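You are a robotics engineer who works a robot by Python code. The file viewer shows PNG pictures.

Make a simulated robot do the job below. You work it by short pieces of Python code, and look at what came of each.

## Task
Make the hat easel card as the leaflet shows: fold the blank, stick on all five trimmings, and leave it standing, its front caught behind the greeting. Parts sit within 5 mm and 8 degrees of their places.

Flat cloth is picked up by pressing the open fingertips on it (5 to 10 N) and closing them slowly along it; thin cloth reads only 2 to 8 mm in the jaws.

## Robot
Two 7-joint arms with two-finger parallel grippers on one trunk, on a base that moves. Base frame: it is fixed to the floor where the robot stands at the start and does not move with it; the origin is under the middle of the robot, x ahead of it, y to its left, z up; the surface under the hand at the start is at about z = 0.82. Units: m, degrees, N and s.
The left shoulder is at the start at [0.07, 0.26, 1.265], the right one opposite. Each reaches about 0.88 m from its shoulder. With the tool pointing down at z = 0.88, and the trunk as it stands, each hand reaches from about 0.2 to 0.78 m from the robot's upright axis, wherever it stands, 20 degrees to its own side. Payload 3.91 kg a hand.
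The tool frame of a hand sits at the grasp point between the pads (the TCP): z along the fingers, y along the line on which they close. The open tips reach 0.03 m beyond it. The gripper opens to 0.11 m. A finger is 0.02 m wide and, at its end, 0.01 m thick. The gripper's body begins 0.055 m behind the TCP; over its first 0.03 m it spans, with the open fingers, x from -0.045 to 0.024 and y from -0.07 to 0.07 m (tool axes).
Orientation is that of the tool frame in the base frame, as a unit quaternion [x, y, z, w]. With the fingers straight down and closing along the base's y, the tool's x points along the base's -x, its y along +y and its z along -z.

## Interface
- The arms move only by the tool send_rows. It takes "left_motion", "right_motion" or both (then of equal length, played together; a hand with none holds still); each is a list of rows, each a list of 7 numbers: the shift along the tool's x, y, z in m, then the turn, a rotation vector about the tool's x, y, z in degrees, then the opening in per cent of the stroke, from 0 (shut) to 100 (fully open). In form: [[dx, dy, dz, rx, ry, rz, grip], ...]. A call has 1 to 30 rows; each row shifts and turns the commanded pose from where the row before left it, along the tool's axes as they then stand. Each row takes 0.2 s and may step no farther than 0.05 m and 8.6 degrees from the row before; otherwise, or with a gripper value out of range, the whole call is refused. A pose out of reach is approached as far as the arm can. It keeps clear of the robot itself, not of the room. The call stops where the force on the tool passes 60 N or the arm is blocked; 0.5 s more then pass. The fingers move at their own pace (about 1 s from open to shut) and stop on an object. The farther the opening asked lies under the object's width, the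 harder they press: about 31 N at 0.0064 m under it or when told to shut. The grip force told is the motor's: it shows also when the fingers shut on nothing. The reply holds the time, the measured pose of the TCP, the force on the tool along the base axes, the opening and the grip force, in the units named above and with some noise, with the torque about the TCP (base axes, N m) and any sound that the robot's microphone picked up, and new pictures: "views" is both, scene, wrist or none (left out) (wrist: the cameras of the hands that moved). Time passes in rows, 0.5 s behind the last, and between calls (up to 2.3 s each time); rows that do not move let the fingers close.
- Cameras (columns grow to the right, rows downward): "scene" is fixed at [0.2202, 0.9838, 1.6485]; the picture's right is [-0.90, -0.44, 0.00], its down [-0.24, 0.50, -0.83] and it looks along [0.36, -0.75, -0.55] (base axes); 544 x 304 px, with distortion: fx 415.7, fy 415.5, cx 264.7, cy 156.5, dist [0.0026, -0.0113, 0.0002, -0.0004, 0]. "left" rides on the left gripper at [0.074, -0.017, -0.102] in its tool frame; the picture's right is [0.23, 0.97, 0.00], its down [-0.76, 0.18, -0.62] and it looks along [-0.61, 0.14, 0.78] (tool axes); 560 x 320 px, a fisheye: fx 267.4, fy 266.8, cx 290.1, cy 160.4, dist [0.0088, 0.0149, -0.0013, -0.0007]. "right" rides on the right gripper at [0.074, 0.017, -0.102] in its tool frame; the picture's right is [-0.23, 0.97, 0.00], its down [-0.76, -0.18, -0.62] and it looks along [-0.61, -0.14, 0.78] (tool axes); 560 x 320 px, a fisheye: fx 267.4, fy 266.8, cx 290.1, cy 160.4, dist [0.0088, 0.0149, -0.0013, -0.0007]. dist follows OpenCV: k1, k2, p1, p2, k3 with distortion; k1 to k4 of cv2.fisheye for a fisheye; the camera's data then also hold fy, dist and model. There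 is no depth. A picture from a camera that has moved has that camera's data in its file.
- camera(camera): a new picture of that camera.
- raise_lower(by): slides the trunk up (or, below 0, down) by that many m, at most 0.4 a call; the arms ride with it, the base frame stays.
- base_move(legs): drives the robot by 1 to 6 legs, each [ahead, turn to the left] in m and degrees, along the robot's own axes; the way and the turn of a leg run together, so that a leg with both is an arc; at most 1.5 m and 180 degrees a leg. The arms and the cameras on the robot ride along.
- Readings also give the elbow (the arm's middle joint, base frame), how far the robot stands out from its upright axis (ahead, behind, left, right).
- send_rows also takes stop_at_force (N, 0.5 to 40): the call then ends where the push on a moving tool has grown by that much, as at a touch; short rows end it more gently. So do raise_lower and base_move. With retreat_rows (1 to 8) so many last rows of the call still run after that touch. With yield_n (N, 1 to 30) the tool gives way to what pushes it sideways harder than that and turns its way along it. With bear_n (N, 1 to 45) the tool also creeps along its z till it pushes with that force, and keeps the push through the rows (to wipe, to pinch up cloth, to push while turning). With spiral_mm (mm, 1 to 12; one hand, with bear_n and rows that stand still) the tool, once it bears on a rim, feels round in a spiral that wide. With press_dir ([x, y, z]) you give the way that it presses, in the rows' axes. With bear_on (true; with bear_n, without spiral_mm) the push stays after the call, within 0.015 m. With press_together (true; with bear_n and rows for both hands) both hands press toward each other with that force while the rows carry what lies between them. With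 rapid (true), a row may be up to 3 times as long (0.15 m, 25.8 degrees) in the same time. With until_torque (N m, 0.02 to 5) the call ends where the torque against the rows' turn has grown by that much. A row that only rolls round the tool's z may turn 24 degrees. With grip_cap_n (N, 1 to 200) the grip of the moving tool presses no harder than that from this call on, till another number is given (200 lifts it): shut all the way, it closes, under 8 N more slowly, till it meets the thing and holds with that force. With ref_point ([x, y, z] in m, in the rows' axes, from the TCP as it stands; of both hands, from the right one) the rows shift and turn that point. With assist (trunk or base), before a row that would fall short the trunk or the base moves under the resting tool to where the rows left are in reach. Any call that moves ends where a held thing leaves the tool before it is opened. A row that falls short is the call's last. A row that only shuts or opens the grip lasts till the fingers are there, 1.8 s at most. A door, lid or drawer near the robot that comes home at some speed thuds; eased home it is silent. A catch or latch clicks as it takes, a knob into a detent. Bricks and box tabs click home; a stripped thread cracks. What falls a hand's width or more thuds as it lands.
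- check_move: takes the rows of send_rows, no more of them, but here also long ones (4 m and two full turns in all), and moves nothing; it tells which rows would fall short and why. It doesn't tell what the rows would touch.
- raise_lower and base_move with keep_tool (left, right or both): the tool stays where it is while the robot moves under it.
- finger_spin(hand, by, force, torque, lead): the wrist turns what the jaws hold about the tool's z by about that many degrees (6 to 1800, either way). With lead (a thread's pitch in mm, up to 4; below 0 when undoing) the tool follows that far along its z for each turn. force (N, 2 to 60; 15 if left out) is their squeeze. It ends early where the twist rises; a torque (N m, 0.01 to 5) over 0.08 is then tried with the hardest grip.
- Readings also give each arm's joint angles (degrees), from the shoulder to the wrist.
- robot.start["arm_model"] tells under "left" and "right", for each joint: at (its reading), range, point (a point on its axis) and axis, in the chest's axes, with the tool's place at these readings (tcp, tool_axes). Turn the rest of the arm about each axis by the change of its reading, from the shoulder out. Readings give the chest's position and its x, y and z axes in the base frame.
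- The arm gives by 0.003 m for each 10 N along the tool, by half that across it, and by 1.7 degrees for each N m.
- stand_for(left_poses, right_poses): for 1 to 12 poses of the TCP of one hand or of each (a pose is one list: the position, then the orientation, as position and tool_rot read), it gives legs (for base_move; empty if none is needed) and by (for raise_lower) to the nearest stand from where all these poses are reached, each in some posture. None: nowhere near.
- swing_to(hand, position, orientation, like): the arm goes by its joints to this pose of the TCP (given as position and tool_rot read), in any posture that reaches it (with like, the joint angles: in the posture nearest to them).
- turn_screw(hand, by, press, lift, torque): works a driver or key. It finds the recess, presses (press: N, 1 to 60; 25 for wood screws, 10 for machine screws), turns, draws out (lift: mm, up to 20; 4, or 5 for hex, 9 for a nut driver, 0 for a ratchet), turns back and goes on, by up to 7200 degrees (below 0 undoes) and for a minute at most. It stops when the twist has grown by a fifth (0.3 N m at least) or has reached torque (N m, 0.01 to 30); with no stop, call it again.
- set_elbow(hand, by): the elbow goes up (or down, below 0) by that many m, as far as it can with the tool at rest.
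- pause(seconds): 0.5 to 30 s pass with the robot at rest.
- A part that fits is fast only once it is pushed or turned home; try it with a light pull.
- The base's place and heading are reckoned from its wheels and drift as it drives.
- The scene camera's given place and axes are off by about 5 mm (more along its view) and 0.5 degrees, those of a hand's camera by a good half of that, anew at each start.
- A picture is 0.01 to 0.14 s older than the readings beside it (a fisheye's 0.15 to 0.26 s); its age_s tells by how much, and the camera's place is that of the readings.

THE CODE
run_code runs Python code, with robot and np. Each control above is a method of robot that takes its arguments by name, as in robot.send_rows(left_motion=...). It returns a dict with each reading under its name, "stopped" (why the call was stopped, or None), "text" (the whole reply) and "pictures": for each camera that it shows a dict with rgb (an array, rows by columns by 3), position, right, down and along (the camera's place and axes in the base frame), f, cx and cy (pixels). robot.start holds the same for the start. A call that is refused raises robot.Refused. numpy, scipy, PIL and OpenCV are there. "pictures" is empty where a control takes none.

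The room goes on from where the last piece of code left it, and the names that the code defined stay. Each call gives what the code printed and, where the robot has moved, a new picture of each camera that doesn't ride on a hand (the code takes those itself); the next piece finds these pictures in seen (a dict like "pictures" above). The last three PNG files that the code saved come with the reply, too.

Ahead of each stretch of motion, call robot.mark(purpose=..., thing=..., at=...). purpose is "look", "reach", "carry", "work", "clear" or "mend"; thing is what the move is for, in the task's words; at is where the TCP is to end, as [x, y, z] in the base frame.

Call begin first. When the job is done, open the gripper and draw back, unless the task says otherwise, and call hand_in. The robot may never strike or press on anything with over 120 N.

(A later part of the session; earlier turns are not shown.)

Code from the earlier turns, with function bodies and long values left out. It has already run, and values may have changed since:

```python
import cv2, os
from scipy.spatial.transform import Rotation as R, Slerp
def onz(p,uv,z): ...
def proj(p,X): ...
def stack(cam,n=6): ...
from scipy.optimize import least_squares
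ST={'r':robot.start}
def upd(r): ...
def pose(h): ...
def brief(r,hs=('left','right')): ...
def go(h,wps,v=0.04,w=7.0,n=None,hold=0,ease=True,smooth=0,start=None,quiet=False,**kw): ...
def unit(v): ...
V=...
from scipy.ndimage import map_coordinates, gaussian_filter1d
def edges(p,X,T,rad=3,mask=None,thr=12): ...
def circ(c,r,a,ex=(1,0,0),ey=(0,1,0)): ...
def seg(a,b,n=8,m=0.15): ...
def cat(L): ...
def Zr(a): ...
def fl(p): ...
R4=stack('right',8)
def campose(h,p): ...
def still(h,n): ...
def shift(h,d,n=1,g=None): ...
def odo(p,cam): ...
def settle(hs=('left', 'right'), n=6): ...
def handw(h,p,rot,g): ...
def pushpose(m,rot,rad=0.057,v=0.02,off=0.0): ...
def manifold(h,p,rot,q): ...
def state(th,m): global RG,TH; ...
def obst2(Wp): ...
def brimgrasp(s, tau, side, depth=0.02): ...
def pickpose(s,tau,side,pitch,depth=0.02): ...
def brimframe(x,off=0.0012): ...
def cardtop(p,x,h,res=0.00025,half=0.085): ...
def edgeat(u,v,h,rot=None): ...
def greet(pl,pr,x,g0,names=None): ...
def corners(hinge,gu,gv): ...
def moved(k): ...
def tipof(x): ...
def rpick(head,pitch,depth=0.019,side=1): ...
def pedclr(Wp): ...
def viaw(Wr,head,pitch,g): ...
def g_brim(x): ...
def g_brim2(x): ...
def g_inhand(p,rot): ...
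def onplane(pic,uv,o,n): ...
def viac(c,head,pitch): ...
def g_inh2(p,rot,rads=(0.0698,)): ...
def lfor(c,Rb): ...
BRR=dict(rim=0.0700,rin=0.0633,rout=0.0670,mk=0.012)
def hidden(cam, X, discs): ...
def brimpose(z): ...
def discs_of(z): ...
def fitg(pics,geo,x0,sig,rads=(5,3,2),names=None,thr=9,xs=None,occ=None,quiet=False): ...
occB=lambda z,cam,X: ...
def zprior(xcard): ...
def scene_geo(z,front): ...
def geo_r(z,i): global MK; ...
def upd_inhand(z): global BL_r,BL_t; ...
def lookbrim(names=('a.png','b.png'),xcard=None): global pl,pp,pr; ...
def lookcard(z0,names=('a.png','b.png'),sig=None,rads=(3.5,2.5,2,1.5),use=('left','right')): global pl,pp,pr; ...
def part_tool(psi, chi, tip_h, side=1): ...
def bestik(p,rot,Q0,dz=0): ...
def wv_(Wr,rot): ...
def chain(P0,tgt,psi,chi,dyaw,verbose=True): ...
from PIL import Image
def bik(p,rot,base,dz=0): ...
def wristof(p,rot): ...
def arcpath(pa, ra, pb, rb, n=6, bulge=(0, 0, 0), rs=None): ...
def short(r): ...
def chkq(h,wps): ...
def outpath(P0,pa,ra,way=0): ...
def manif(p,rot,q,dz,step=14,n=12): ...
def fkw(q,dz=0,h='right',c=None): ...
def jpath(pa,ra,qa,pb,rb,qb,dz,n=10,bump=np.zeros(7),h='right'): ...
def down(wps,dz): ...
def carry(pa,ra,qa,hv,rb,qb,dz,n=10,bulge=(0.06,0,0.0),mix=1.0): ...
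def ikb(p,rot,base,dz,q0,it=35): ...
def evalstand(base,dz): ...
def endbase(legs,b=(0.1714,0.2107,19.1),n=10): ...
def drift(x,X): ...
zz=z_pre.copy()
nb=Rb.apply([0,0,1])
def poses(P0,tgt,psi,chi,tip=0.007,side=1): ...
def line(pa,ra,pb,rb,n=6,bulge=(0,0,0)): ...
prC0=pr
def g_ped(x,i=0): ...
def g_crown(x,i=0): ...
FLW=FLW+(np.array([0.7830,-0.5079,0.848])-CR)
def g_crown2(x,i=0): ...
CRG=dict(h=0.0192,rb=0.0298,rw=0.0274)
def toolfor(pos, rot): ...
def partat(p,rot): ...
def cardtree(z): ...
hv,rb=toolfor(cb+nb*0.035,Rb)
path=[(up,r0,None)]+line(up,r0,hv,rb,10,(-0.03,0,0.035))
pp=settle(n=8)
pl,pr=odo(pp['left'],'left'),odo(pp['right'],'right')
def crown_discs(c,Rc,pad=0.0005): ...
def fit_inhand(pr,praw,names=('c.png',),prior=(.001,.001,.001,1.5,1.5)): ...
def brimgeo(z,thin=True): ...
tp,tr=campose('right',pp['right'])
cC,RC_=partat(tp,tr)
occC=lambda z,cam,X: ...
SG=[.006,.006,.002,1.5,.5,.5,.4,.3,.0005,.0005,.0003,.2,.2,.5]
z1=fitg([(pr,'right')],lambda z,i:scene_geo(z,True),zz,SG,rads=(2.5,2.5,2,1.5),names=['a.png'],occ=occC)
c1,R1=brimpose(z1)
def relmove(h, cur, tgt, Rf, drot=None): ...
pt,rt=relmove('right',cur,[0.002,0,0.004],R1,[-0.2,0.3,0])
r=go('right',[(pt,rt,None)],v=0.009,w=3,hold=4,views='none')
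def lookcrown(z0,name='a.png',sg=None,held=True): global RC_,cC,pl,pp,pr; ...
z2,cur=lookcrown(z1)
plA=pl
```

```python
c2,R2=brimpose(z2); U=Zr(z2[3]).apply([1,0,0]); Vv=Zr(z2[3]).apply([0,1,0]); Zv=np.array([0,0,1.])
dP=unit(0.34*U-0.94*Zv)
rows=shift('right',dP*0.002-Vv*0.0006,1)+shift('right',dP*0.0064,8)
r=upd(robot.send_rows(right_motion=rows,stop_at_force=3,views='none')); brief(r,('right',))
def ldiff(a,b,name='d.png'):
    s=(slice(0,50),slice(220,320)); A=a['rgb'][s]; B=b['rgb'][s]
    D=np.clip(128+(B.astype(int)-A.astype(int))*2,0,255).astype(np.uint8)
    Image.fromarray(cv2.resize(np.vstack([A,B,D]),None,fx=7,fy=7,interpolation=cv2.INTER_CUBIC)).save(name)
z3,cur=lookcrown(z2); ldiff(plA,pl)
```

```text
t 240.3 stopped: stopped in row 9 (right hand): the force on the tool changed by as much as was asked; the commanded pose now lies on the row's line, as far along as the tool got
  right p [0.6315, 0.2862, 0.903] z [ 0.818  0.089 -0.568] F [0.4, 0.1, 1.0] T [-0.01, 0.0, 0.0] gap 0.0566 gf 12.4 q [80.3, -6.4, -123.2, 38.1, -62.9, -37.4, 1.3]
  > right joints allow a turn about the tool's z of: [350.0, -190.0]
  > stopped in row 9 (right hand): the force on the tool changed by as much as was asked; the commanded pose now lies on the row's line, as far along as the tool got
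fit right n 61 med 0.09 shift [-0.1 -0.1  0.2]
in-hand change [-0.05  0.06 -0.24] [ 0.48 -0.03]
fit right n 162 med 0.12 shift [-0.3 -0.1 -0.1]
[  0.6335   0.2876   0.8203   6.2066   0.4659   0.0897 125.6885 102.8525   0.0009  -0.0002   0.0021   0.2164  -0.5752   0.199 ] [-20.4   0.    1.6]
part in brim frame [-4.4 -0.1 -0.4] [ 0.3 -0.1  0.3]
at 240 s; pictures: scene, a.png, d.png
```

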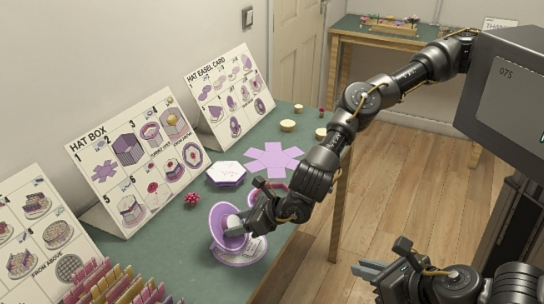

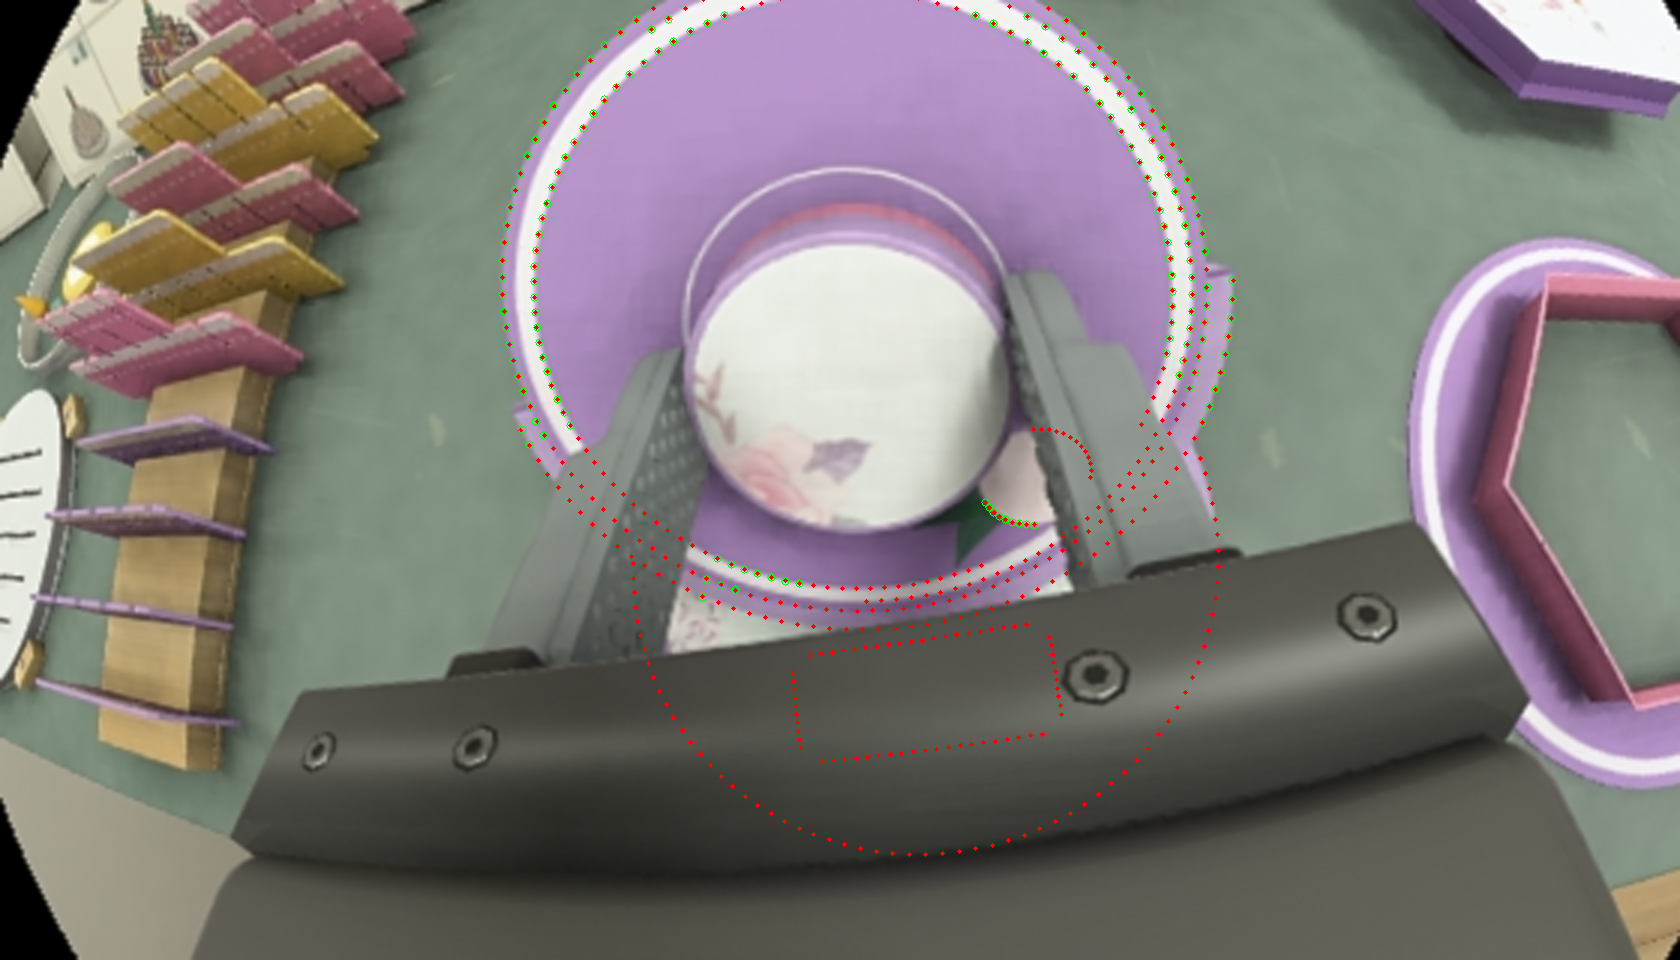

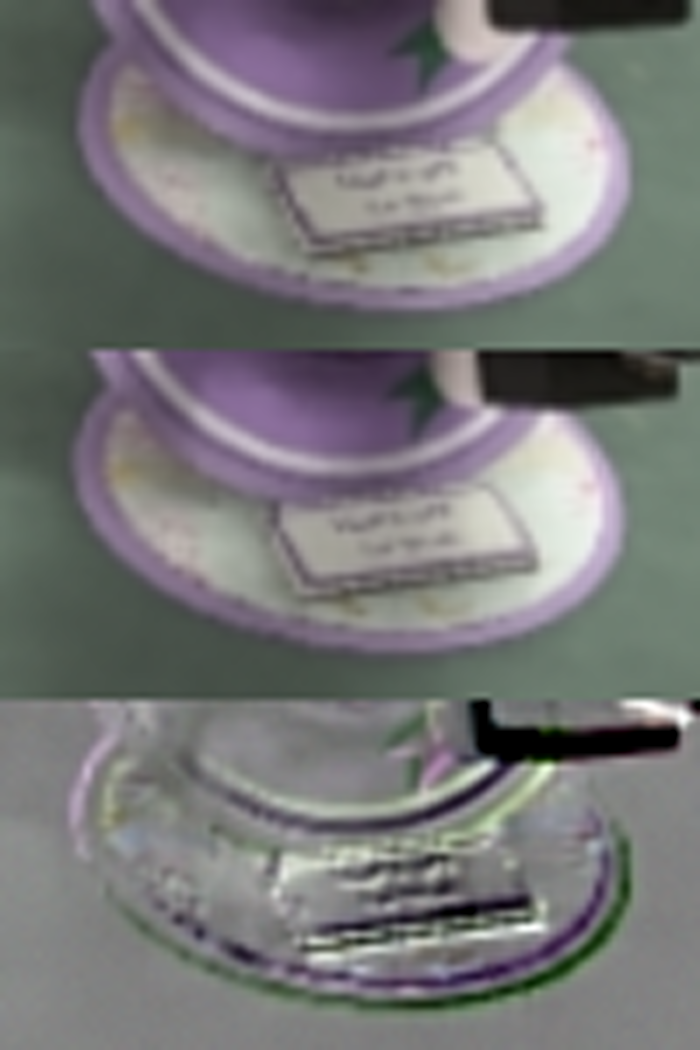

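```python
plB=pl
robot.mark(purpose='mend',thing='crown',at=fl((pose('right')[0]-U*0.0025+Zv*0.001).round(3)))
r=upd(robot.send_rows(right_motion=shift('right',-U*0.0025+Zv*0.0010,3)+still('right',4),views='none')); brief(r,('right',)); print(r.get('right_mean force'))
z4,cur=lookcrown(z3); ldiff(plB,pl)
```

```text
t 241.8 stopped: None
  right p [0.6296, 0.2857, 0.9037] z [ 0.817  0.091 -0.57 ] F [-1.6, 1.0, 0.9] T [-0.02, 0.04, 0.0] gap 0.0566 gf 11.3 q [80.5, -6.2, -122.9, 39.1, -63.5, -37.7, 2.0]
  > right joints allow a turn about the tool's z of: [350.0, -190.0]
[0.24, 0.02, -0.06]
fit right n 61 med 0.07 shift [-0.1 -0.1  0.2]
in-hand change [-0.04  0.07 -0.21] [ 0.57 -0.07]
fit right n 160 med 0.12 shift [ 0.2  0.  -0.1]
[  0.6321   0.2872   0.8208   6.1421   0.4616   0.1235 125.6587 102.8296   0.0009  -0.0001   0.0022   0.2425  -0.5646   0.1548] [-20.5   0.    1.6]
part in brim frame [-4.7 -0.2  0. ] [ 0.4 -0.1  0.4]
at 242 s; pictures: scene, a.png, d.png
```

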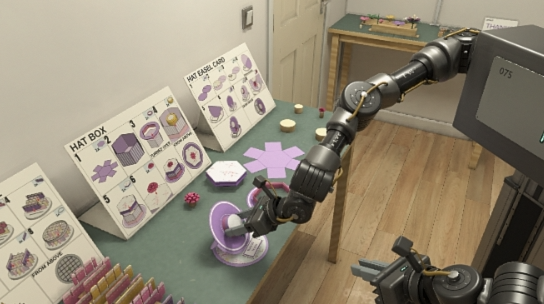

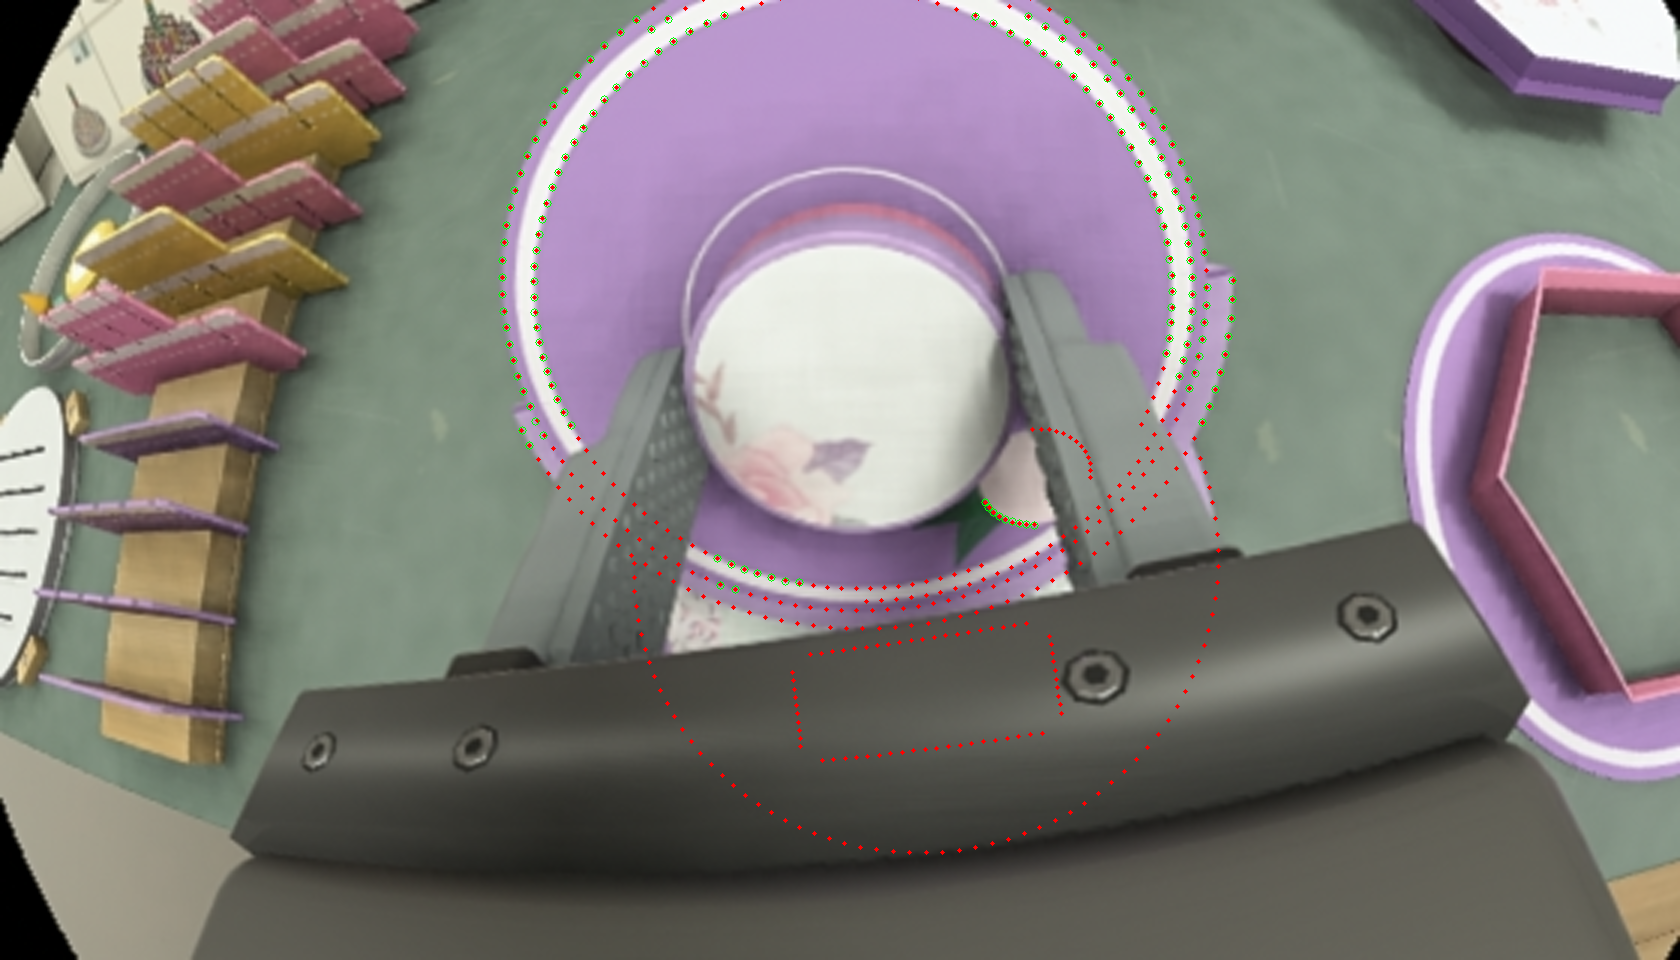

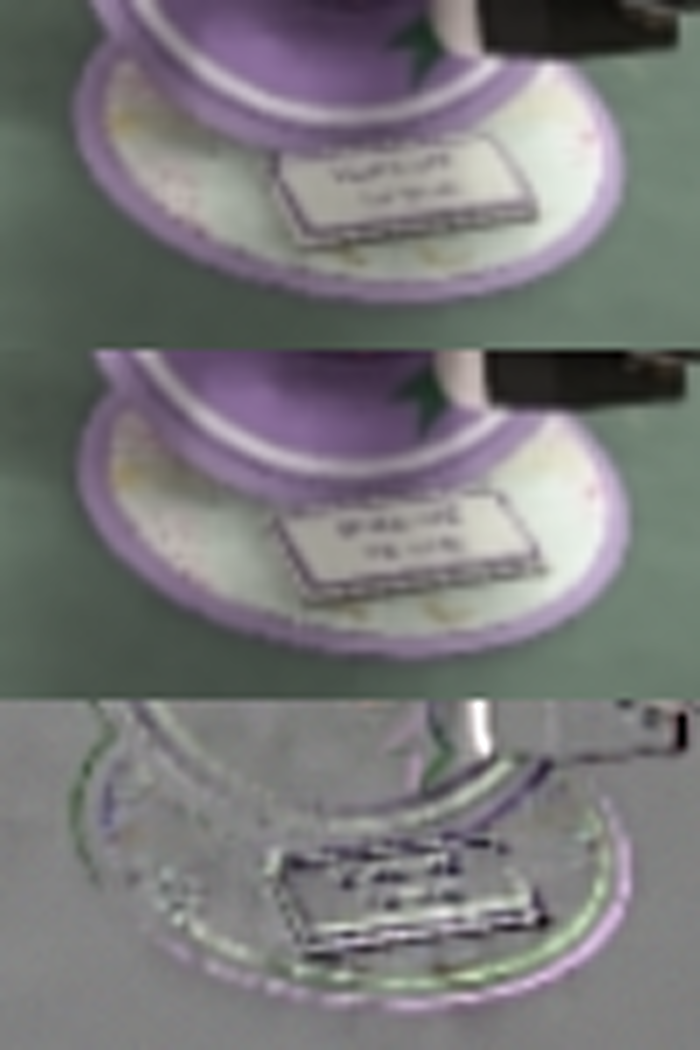

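```python
raw=stack('right',20); pr=odo(raw,'right'); prK=pr
def ridge_pts(p,X,T,rad=2.5):
    u=proj(p,X); t=proj(p,X+T*1e-4)-u; t/=np.linalg.norm(t,axis=1)[:,None]; n=np.c_[t[:,1],-t[:,0]]; s=np.arange(-rad,rad+.01,0.25)
    G=p['rgb'][...,1].astype(float); prof=0
    for a in (-1,0,1):
        P=u[:,None]+s[None,:,None]*n[:,None]+a*t[:,None]; prof=prof+map_coordinates(G,[P[...,1],P[...,0]],order=3,mode='nearest')/3
    base=prof[:,:1]+(prof[:,-1:]-prof[:,:1])*(s+rad)/(2*rad); w=prof-base; w=np.maximum(w-0.3*w.max(1,keepdims=True),0)
    return u+((w*s).sum(1)/w.sum(1))[:,None]*n
# free fit of the brim's plane
def bgeo(x,i=0):
    c=c4+R4.apply(x[:3]); Rr=R4*R.from_rotvec([x[3],x[4],0],degrees=True)
    X,T=cat([circ([0,0,0],BRR['rin'],np.arange(0,360,2.)),circ([0,0,0],x[5],np.r_[np.arange(-100,100,2.)]),circ([0,0,0],x[6],np.arange(-80,85,2.))]); return Rr.apply(X)+c,Rr.apply(T)
c4,R4=brimpose(z4)
xb=fitg([(pr,'right')],bgeo,[0,0,0,0,0,0.067,0.070],[.002,.002,.002,.5,.5,.0003,.0003],rads=(1.5,1.2),occ=lambda x,cam,X:hidden(cam,X,crown_discs(cC,RC_))); print(xb.round(4))
c5=c4+R4.apply(xb[:3]); R5=R4*R.from_rotvec([xb[3],xb[4],0],degrees=True); n5=R5.apply([0,0,1])
def tobrim(uv,h=0): return np.array([R5.inv().apply(onplane(pr,u,c5+n5*h,n5)-c5)[:2] for u in uv])
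def fitcirc(P,r=None):
    f=lambda x:np.hypot(*(P-x[:2]).T)-(x[2] if r is None else r); s=least_squares(f,[0,0,0.03] if r is None else [0,0],loss='soft_l1',f_scale=1e-4); return (s.x*1000).round(2),(np.std(s.fun)*1000).round(2)
X,T=circ([0,0,0],0.0314,np.arange(-55,80,2.)); th=tobrim(ridge_pts(pr,R5.apply(X)+c5,R5.apply(T))); print('thin circle',fitcirc(th),fitcirc(th,0.0314))
X,T=circ([-.0046,0,0],0.0298,np.arange(-55,50,2.)); e,n,ok=edges(pr,R5.apply(X)+c5,R5.apply(T),1.5,None,4); bt=tobrim(e[ok]); print('bottom edge',ok.sum(),fitcirc(bt),fitcirc(bt,0.0298))
for h in (0.018,0.0192,0.020,0.021):
    X,T=circ([-.0046,0,.0192],0.0274,np.r_[np.arange(-160,110,3.)]); e,n,ok=edges(pr,R5.apply(X)+c5,R5.apply(T),1.5,None,9); print('white top',h,fitcirc(tobrim(e[ok],h)))
print('camera in brim frame',R5.inv().apply(pr['position']-c5).round(4))
Image.fromarray(cv2.resize(pr['rgb'][45:190,210:350],None,fx=8,fy=8,interpolation=cv2.INTER_CUBIC)).save('a.png')
```

```text
fit right n 226 med 0.08 shift [ 0.1 -0.1  0.1]
[-0.0005  0.0005 -0.      0.0784  0.1451  0.0671  0.0702]
thin circle (array([-0.09,  0.14, 31.47]), np.float64(0.05)) (array([-0.  ,  0.15]), np.float64(0.05))
bottom edge 45 (array([-3.95, -0.28, 28.99]), np.float64(0.13)) (array([-4.79, -0.04]), np.float64(0.18))
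white top 0.018 (array([-5.32,  0.14, 27.62]), np.float64(0.11))
white top 0.0192 (array([-4.75, -0.06, 27.35]), np.float64(0.11))
white top 0.02 (array([-4.37, -0.19, 27.18]), np.float64(0.11))
white top 0.021 (array([-3.89, -0.35, 26.95]), np.float64(0.1))
camera in brim frame [ 0.054  -0.0201  0.1421]
at 242 s; pictures: a.png
```

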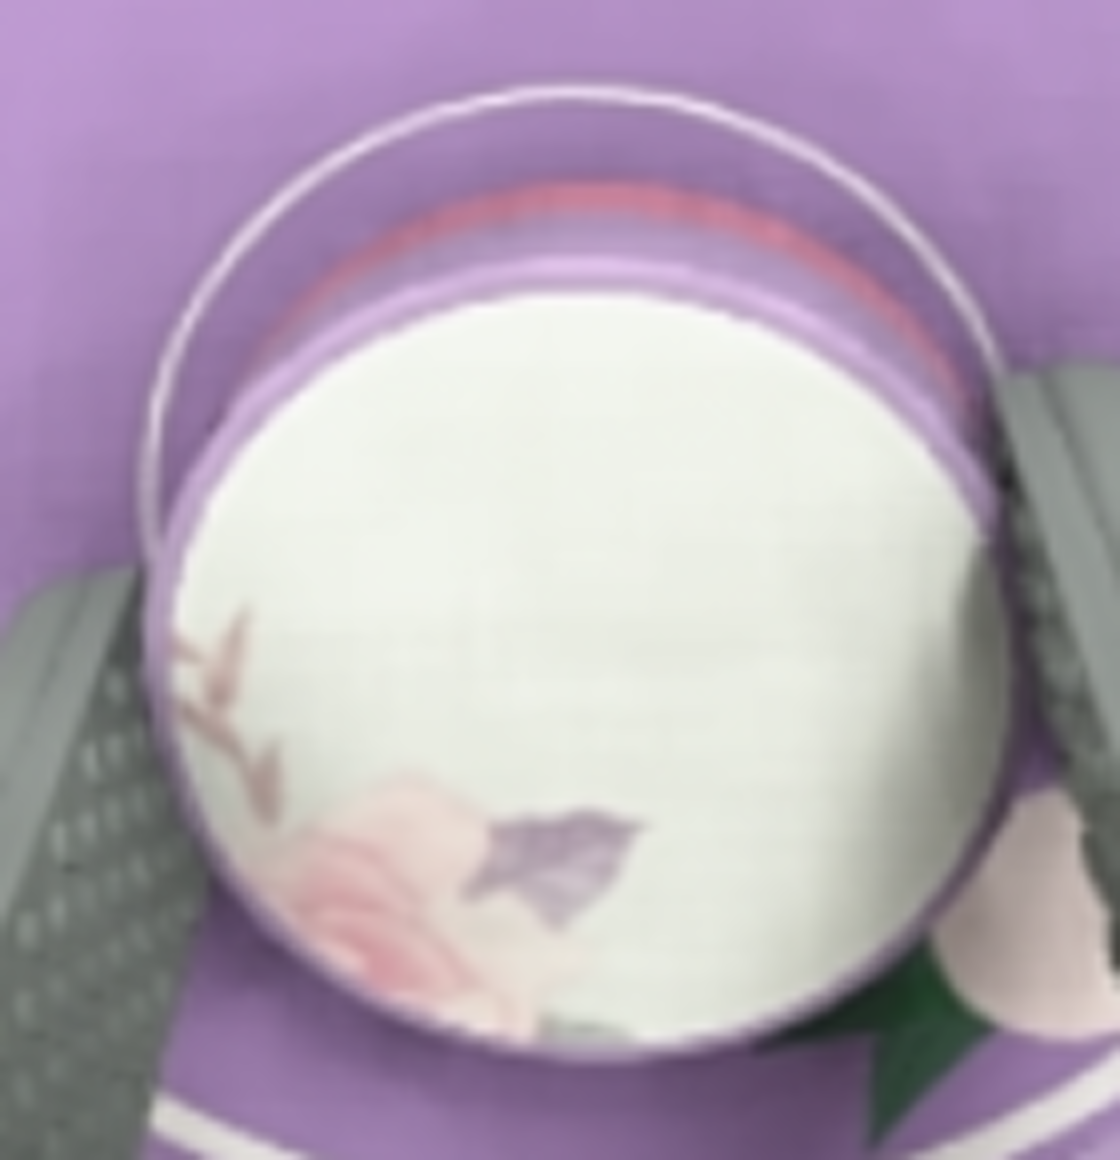

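```python
found={}
def scan(name,o,d=0):
    if isinstance(o,dict):
        if 'rgb' in o and 'position' in o: found[name]=o; return
        if d<2:
            for k,v in list(o.items()): scan(name+'/'+str(k),v,d+1)
    elif isinstance(o,(list,tuple)) and d<2 and len(o)<60:
        for i,v in enumerate(o): scan(name+'/%d'%i,v,d+1)
for k,v in list(globals().items()):
    if not k.startswith('_') and k not in('found',): scan(k,v)
cw=np.array([0.7775,-0.512,0.86]); seenp=set(); cand=[]
for k,p in found.items():
    if p['rgb'].shape[0]!=320: continue
    key=p['rgb'][::40,::40].tobytes()
    if key in seenp: continue
    seenp.add(key); d=cw-p['position']; 
    if d@p['along']<=0: continue
    u=proj(p,cw[None])[0]
    if 15<u[0]<545 and 10<u[1]<215 and np.linalg.norm(d)<0.6: cand.append((k,p,u)); print(k,u.round(),np.linalg.norm(d).round(3),np.degrees(np.arcsin(-unit(d)[2])).round())
tiles=[]
for k,p,u in cand:
    t=cv2.getRectSubPix(p['rgb'],(120,120),tuple(map(float,u))); t=cv2.resize(t,(400,400),interpolation=cv2.INTER_CUBIC); cv2.putText(t,k,(5,20),0,0.7,(255,255,0),2); tiles.append(t)
while len(tiles)%4: tiles.append(np.zeros((400,400,3),np.uint8))
Image.fromarray(np.vstack([np.hstack(tiles[i:i+4]) for i in range(0,len(tiles),4)])).save('a.png')
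```

```text
R0 [247. 201.] 0.495 42.0
last/pictures/right [247. 201.] 0.495 42.0
V/R1/0 [212. 143.] 0.422 48.0
V/R4/0 [325. 146.] 0.448 -0.0
V/R11/0 [100. 135.] 0.304 40.0
V/R12/0 [ 67. 168.] 0.269 31.0
V/R13/0 [ 59. 183.] 0.262 28.0
R6 [324. 163.] 0.412 1.0
prC0 [301. 104.] 0.192 69.0
prC1 [296. 133.] 0.145 63.0
prC2 [295. 133.] 0.145 63.0
at 242 s; pictures: a.png
```

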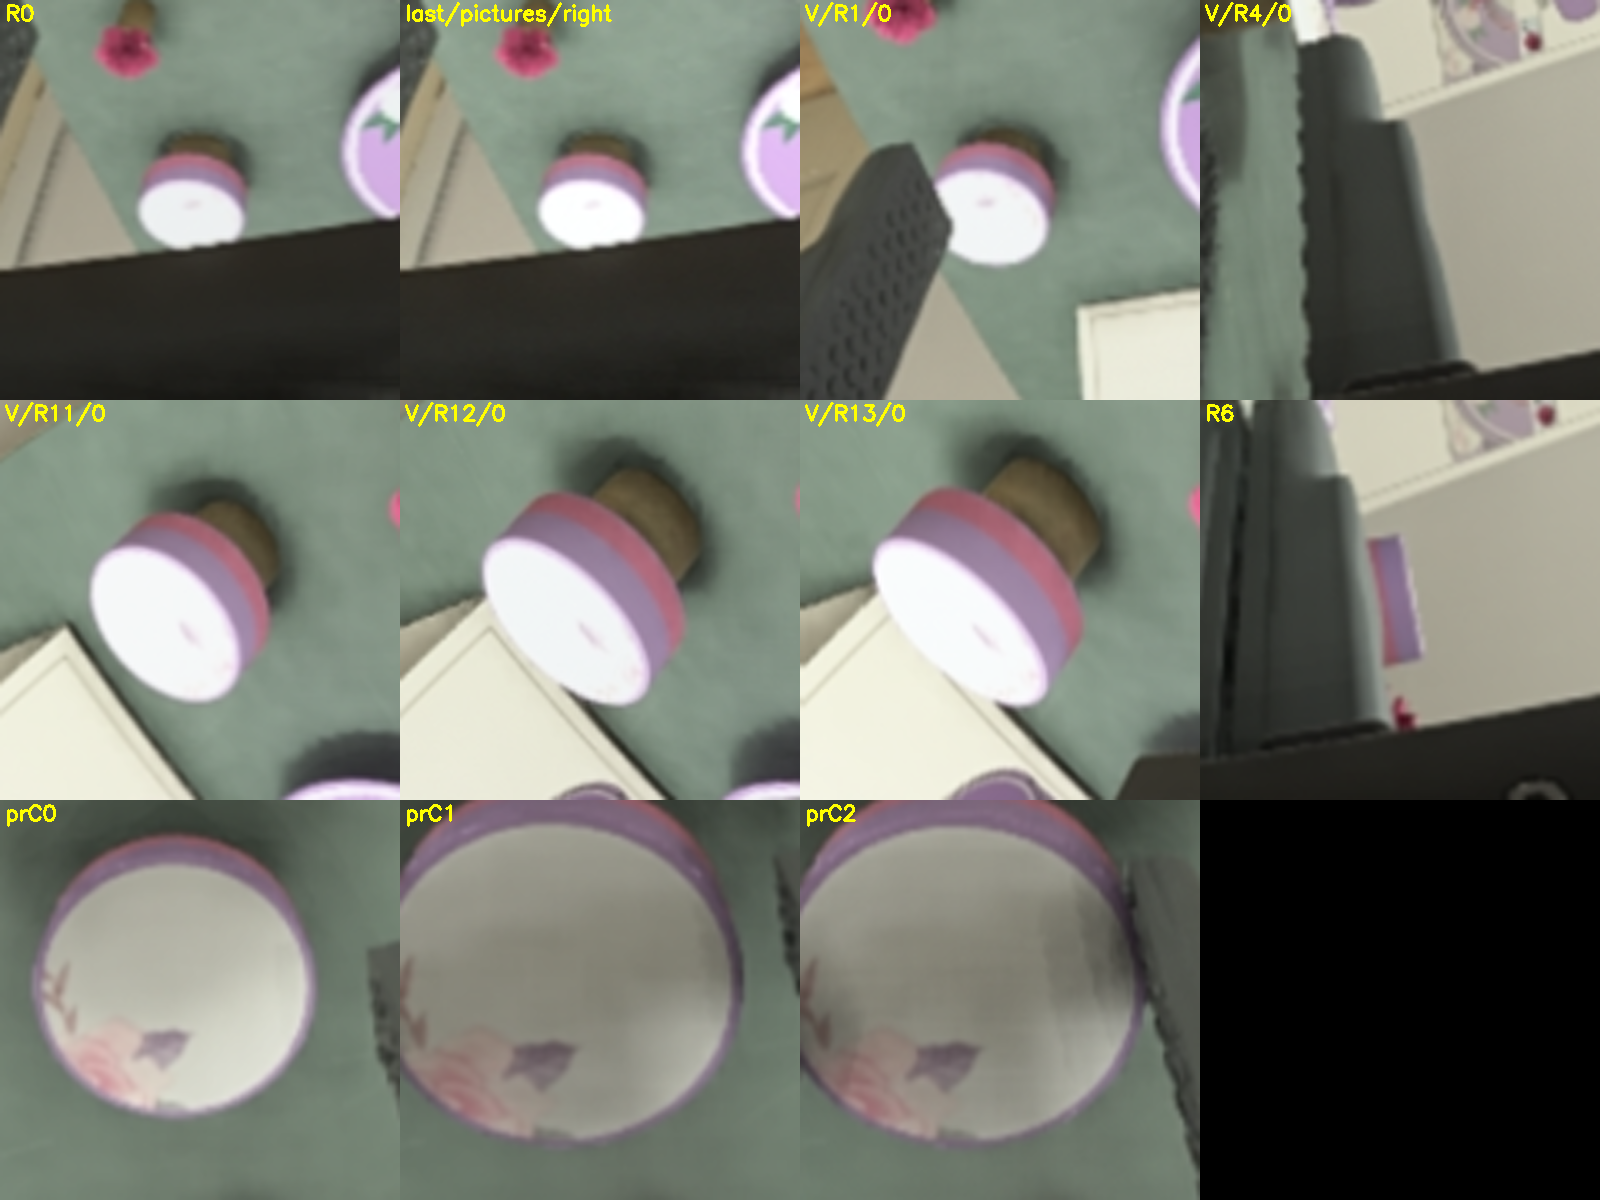

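```python
tiles=[]
for nm in ('R11','R12','R13'):
    p=odo(V[nm][0],'right'); c0=np.array([0.778,-0.51,0.848])
    def geo(x,i=0):
        c=np.array([x[0],x[1],0.848]); d=p['position']-c; az=np.degrees(np.arctan2(d[1],d[0])); L=[circ(c+[0,0,x[2]],x[3],np.arange(0,360,4.)),circ(c,x[4],az+np.arange(-72,73,3.))]
        t=np.degrees(np.arccos(x[5]/np.hypot(d[0],d[1])))
        for s_ in (1,-1):
            a=np.radians(az+s_*t); b=c+x[5]*np.array([np.cos(a),np.sin(a),0]); L.append(seg(b+[0,0,.010],b+[0,0,.017],8,0))
        return cat(L)
    best=None
    uv={'R11':(100-60+167*0.3,135-60+222*0.3),'R12':(67-60+167*.3,168-60+222*.3),'R13':(59-60+160*.3,183-60+222*.3)}[nm]
    c1=onz(p,np.array(uv),0.868); g0=ST['r']['right_finger_gap']; ST['r']['right_finger_gap']=0.0
    x=fitg([(p,'right')],geo,[c1[0],c1[1],0.020,0.029,0.0294,0.029],[.005,.005,.004,.002,.002,.002],rads=(4,3,2,1.5),names=['a.png']); ST['r']['right_finger_gap']=g0
    print(nm,(x*1000).round(2),'h/r',(x[2]/x[4]).round(3))
    u=(proj(p,np.array([[x[0],x[1],.858]]))[0]*3).astype(int); im=np.array(Image.open('a.png')); im=np.pad(im,((200,200),(200,200),(0,0))); tiles.append(cv2.resize(im[u[1]+70:u[1]+330,u[0]+70:u[0]+330],None,fx=2,fy=2))
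Image.fromarray(np.hstack(tiles)).save('a.png')
```

```text
fit right n 154 med 0.1 shift [-0.1 -0.  -0.1]
R11 [ 783.26 -508.07   20.09   29.04   29.02   28.01] h/r 0.692
fit right n 148 med 0.08 shift [-0.1 -0.  -0.1]
R12 [ 779.36 -509.43   19.69   28.75   28.79   27.87] h/r 0.684
fit right n 149 med 0.12 shift [-0.1 -0.  -0.2]
R13 [ 780.39 -510.45   19.99   28.96   28.64   28.96] h/r 0.698
at 242 s; pictures: a.png
```

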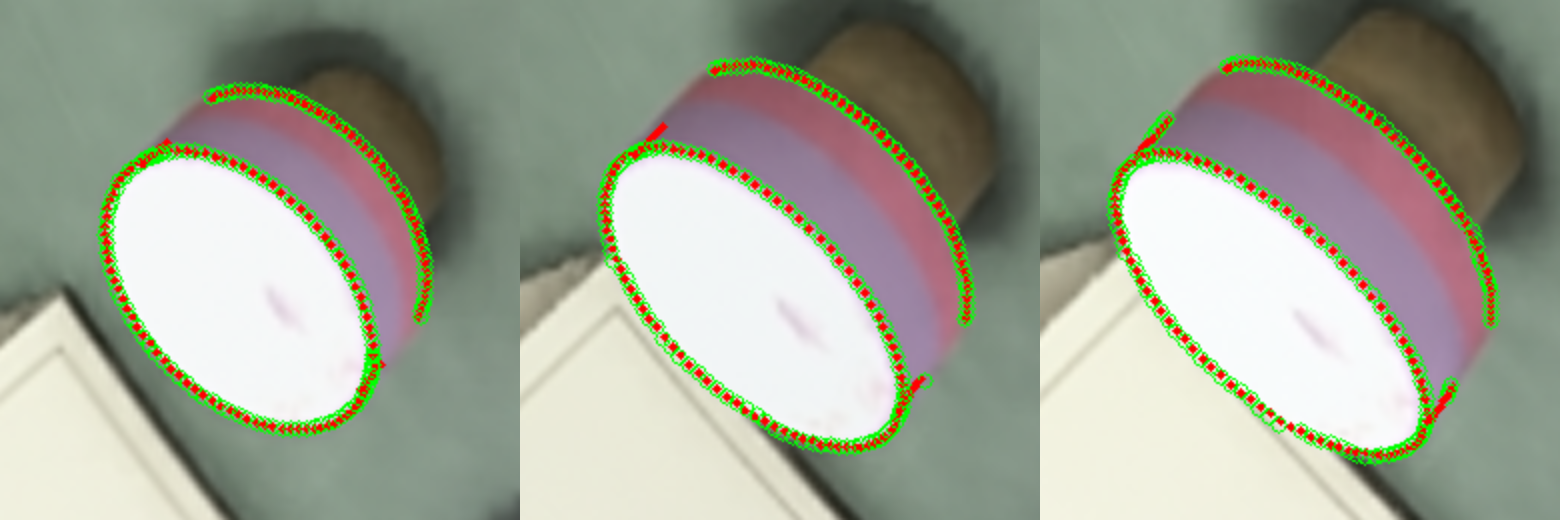

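```python
CRG=dict(h=0.0201,rb=0.0293,rw=0.02715)
def crownoff(n=12):
    global pr,c5,R5,n5
    raw=stack('right',n); pr=odo(raw,'right')
    xb=fitg([(pr,'right')],bgeo,[0,0,0,0,0,0.0671,0.0702],[.004,.004,.004,.7,.7,.0001,.0001],rads=(2.5,1.5,1.2),occ=lambda x,cam,X:hidden(cam,X,crown_discs(c4+R4.apply([-.0043,0,0]),R4,0.002)),quiet=True)
    c5=c4+R4.apply(xb[:3]); R5=R4*R.from_rotvec([xb[3],xb[4],0],degrees=True); n5=R5.apply([0,0,1])
    X,T=circ([0,0,0],0.0314,np.arange(-55,80,2.)); th=fitcirc(tobrim(ridge_pts(pr,R5.apply(X)+c5,R5.apply(T))),0.0314)
    X,T=circ([-.0043,0,.0201],0.02715,np.r_[np.arange(-160,110,3.)]); e,n_,ok=edges(pr,R5.apply(X)+c5,R5.apply(T),2,None,9); w=fitcirc(tobrim(e[ok],0.0201))
    print('brim moved',(xb[:3]*1000).round(1),xb[3:5].round(1),'circle',th,'top',w,'offset',w[0][:2]-th[0])
robot.mark(purpose='work',thing='crown',at=fl((pose('right')[0]+U*0.003-Zv*0.002).round(3)))
r=upd(robot.send_rows(right_motion=shift('right',U*0.0026-Zv*0.0022,5)+still('right',5),views='none')); brief(r,('right',)); F=np.array(r['right_mean force']); print(F,np.linalg.norm(F).round(1),np.degrees(np.arctan2(-F@U,F[2])).round(1))
crownoff(); pl=odo(stack('left',8),'left'); ldiff(plB,pl)
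```

```text
t 243.9 stopped: None
  right p [0.6307, 0.2861, 0.9025] z [ 0.818  0.091 -0.568] F [-1.2, -0.3, 3.7] T [0.01, -0.05, 0.0] gap 0.0566 gf 12.1 q [80.2, -6.4, -123.1, 38.1, -62.9, -37.5, 1.4]
  > right joints allow a turn about the tool's z of: [350.0, -190.0]
[-0.73 -0.02  2.84] 2.9 14.4
brim moved [ 0.2 -0.1 -0.4] [0. 0.] circle (array([0.11, 0.04]), np.float64(0.05)) top (array([-4.32, -0.28, 27.2 ]), np.float64(0.25)) offset [-4.43 -0.32]
at 244 s; pictures: scene, d.png
```

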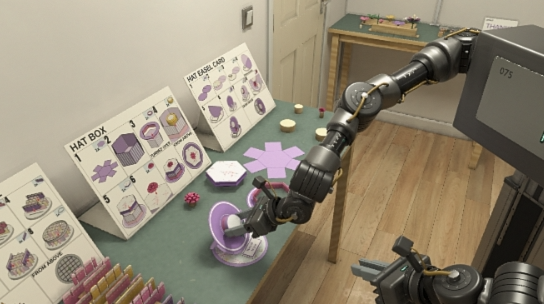

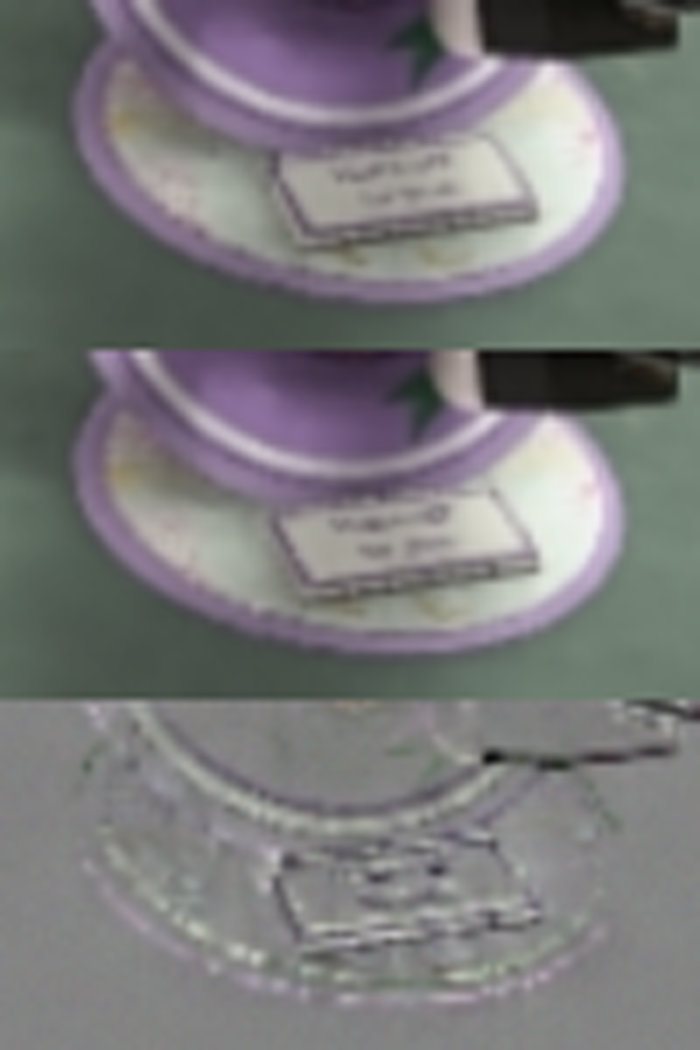

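```python
r=upd(robot.send_rows(right_motion=shift('right',U*0.0030-Zv*0.0019,4)+still('right',8),views='none')); brief(r,('right',)); F=np.array(r['right_mean force']); print(F,np.linalg.norm(F).round(1),np.degrees(np.arctan2(-F@U,F[2])).round(1))
crownoff(); pl=odo(stack('left',8),'left'); ldiff(plB,pl)
Image.fromarray(cv2.resize(pr['rgb'],None,fx=3,fy=3,interpolation=cv2.INTER_CUBIC)).save('a.png')
```

```text
t 246.4 stopped: None
  right p [0.6348, 0.287, 0.9024] z [ 0.821  0.089 -0.565] F [-2.3, -0.4, 7.1] T [-0.02, -0.14, 0.01] gap 0.0566 gf 12.1 q [79.9, -6.6, -123.4, 36.8, -62.0, -37.1, 0.3]
  > right joints allow a turn about the tool's z of: [350.0, -180.0]
[-1.68  0.13  5.78] 6.0 16.0
brim moved [ 2.3  0.  -4. ] [0. 0.] circle (array([0.26, 0.  ]), np.float64(0.04)) top (array([-4.15, -0.32, 27.19]), np.float64(0.28)) offset [-4.41 -0.32]
at 246 s; pictures: scene, d.png, a.png
```

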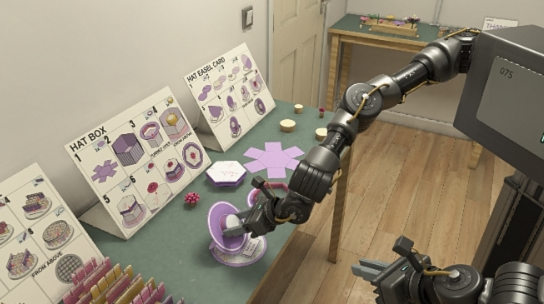

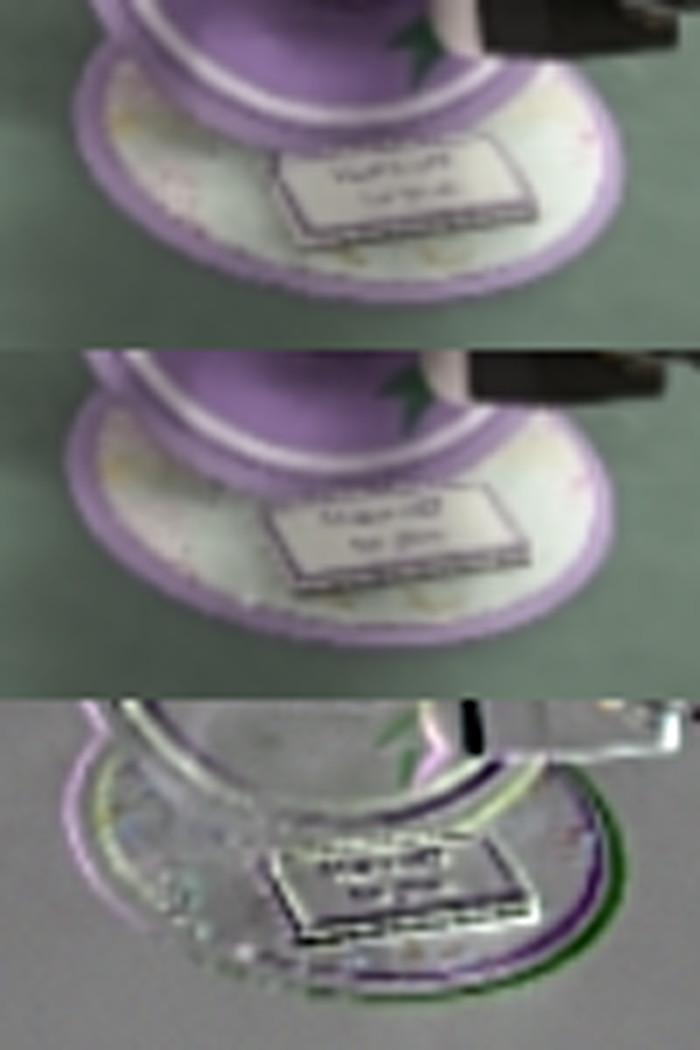

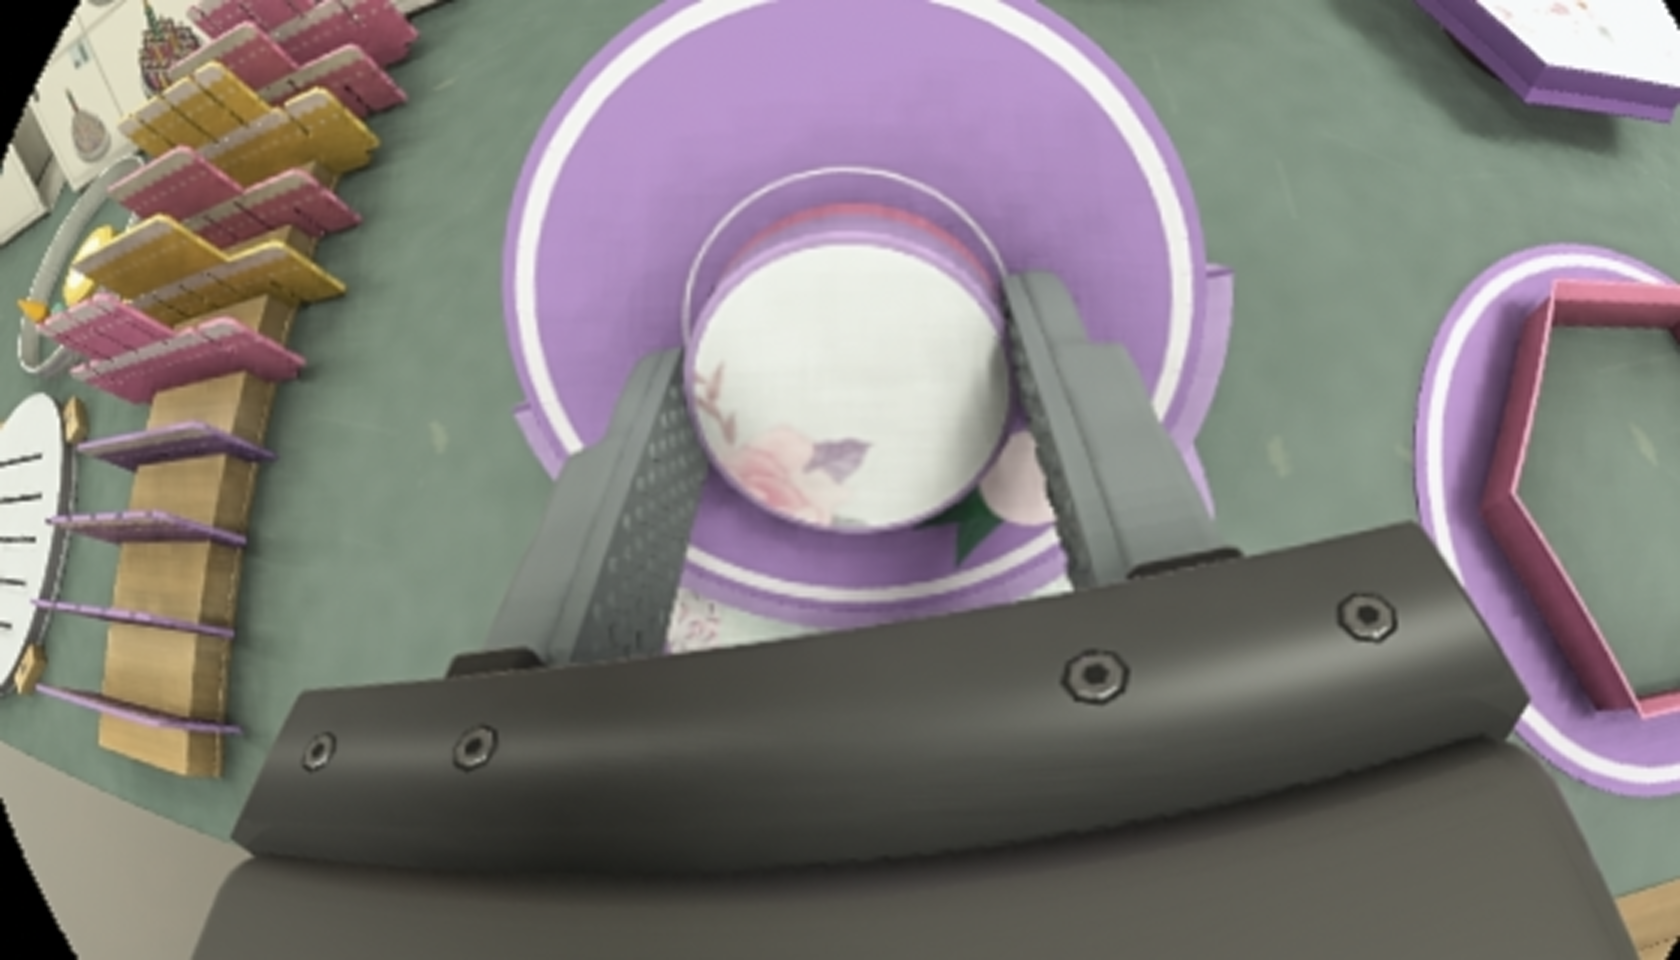

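```python
print(onz(prC0,np.array([949,547])/3,0.8187),onz(prC0,np.array([955,600])/3,0.856),FLW)
cw=np.array([0.676,-0.511,0.853]); seenp=set(); cand=[]
for k,p in found.items():
    if p['rgb'].shape[0]!=320: continue
    key=p['rgb'][::40,::40].tobytes()
    if key in seenp: continue
    seenp.add(key); d=cw-p['position']
    if d@p['along']<=0: continue
    u=proj(odo(p,'right'),cw[None])[0]
    if 5<u[0]<555 and 5<u[1]<215 and np.linalg.norm(d)<0.45: cand.append((k,p,u)); print(k,u.round(),np.linalg.norm(d).round(3),np.degrees(np.arcsin(-unit(d)[2])).round(),np.degrees(np.arctan2(-d[1],-d[0])).round())
tiles=[]
for k,p,u in cand:
    t=cv2.getRectSubPix(p['rgb'],(80,80),tuple(map(float,u))); t=cv2.resize(t,(400,400),interpolation=cv2.INTER_CUBIC); cv2.putText(t,k,(5,20),0,0.7,(255,255,0),2); tiles.append(t)
while len(tiles)%4: tiles.append(np.zeros((400,400,3),np.uint8))
Image.fromarray(np.vstack([np.hstack(tiles[i:i+4]) for i in range(0,len(tiles),4)])).save('a.png')
```

```text
[ 0.67481189 -0.50545455  0.8187    ] [ 0.68283354 -0.50684033  0.856     ] [ 0.68100875 -0.50923573  0.848     ]
R0 [225. 156.] 0.439 51.0 146.0
last/pictures/right [225. 156.] 0.439 51.0 146.0
V/R1/0 [182.  85.] 0.383 57.0 126.0
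V/R4/0 [323. 177.] 0.357 1.0 150.0
V/R11/0 [173. 102.] 0.246 56.0 -150.0
V/R12/0 [142. 135.] 0.2 47.0 -151.0
V/R13/0 [133. 153.] 0.189 43.0 -150.0
R6 [321. 202.] 0.325 3.0 145.0
prC0 [321. 203.] 0.252 48.0 -5.0
at 246 s; pictures: a.png
```

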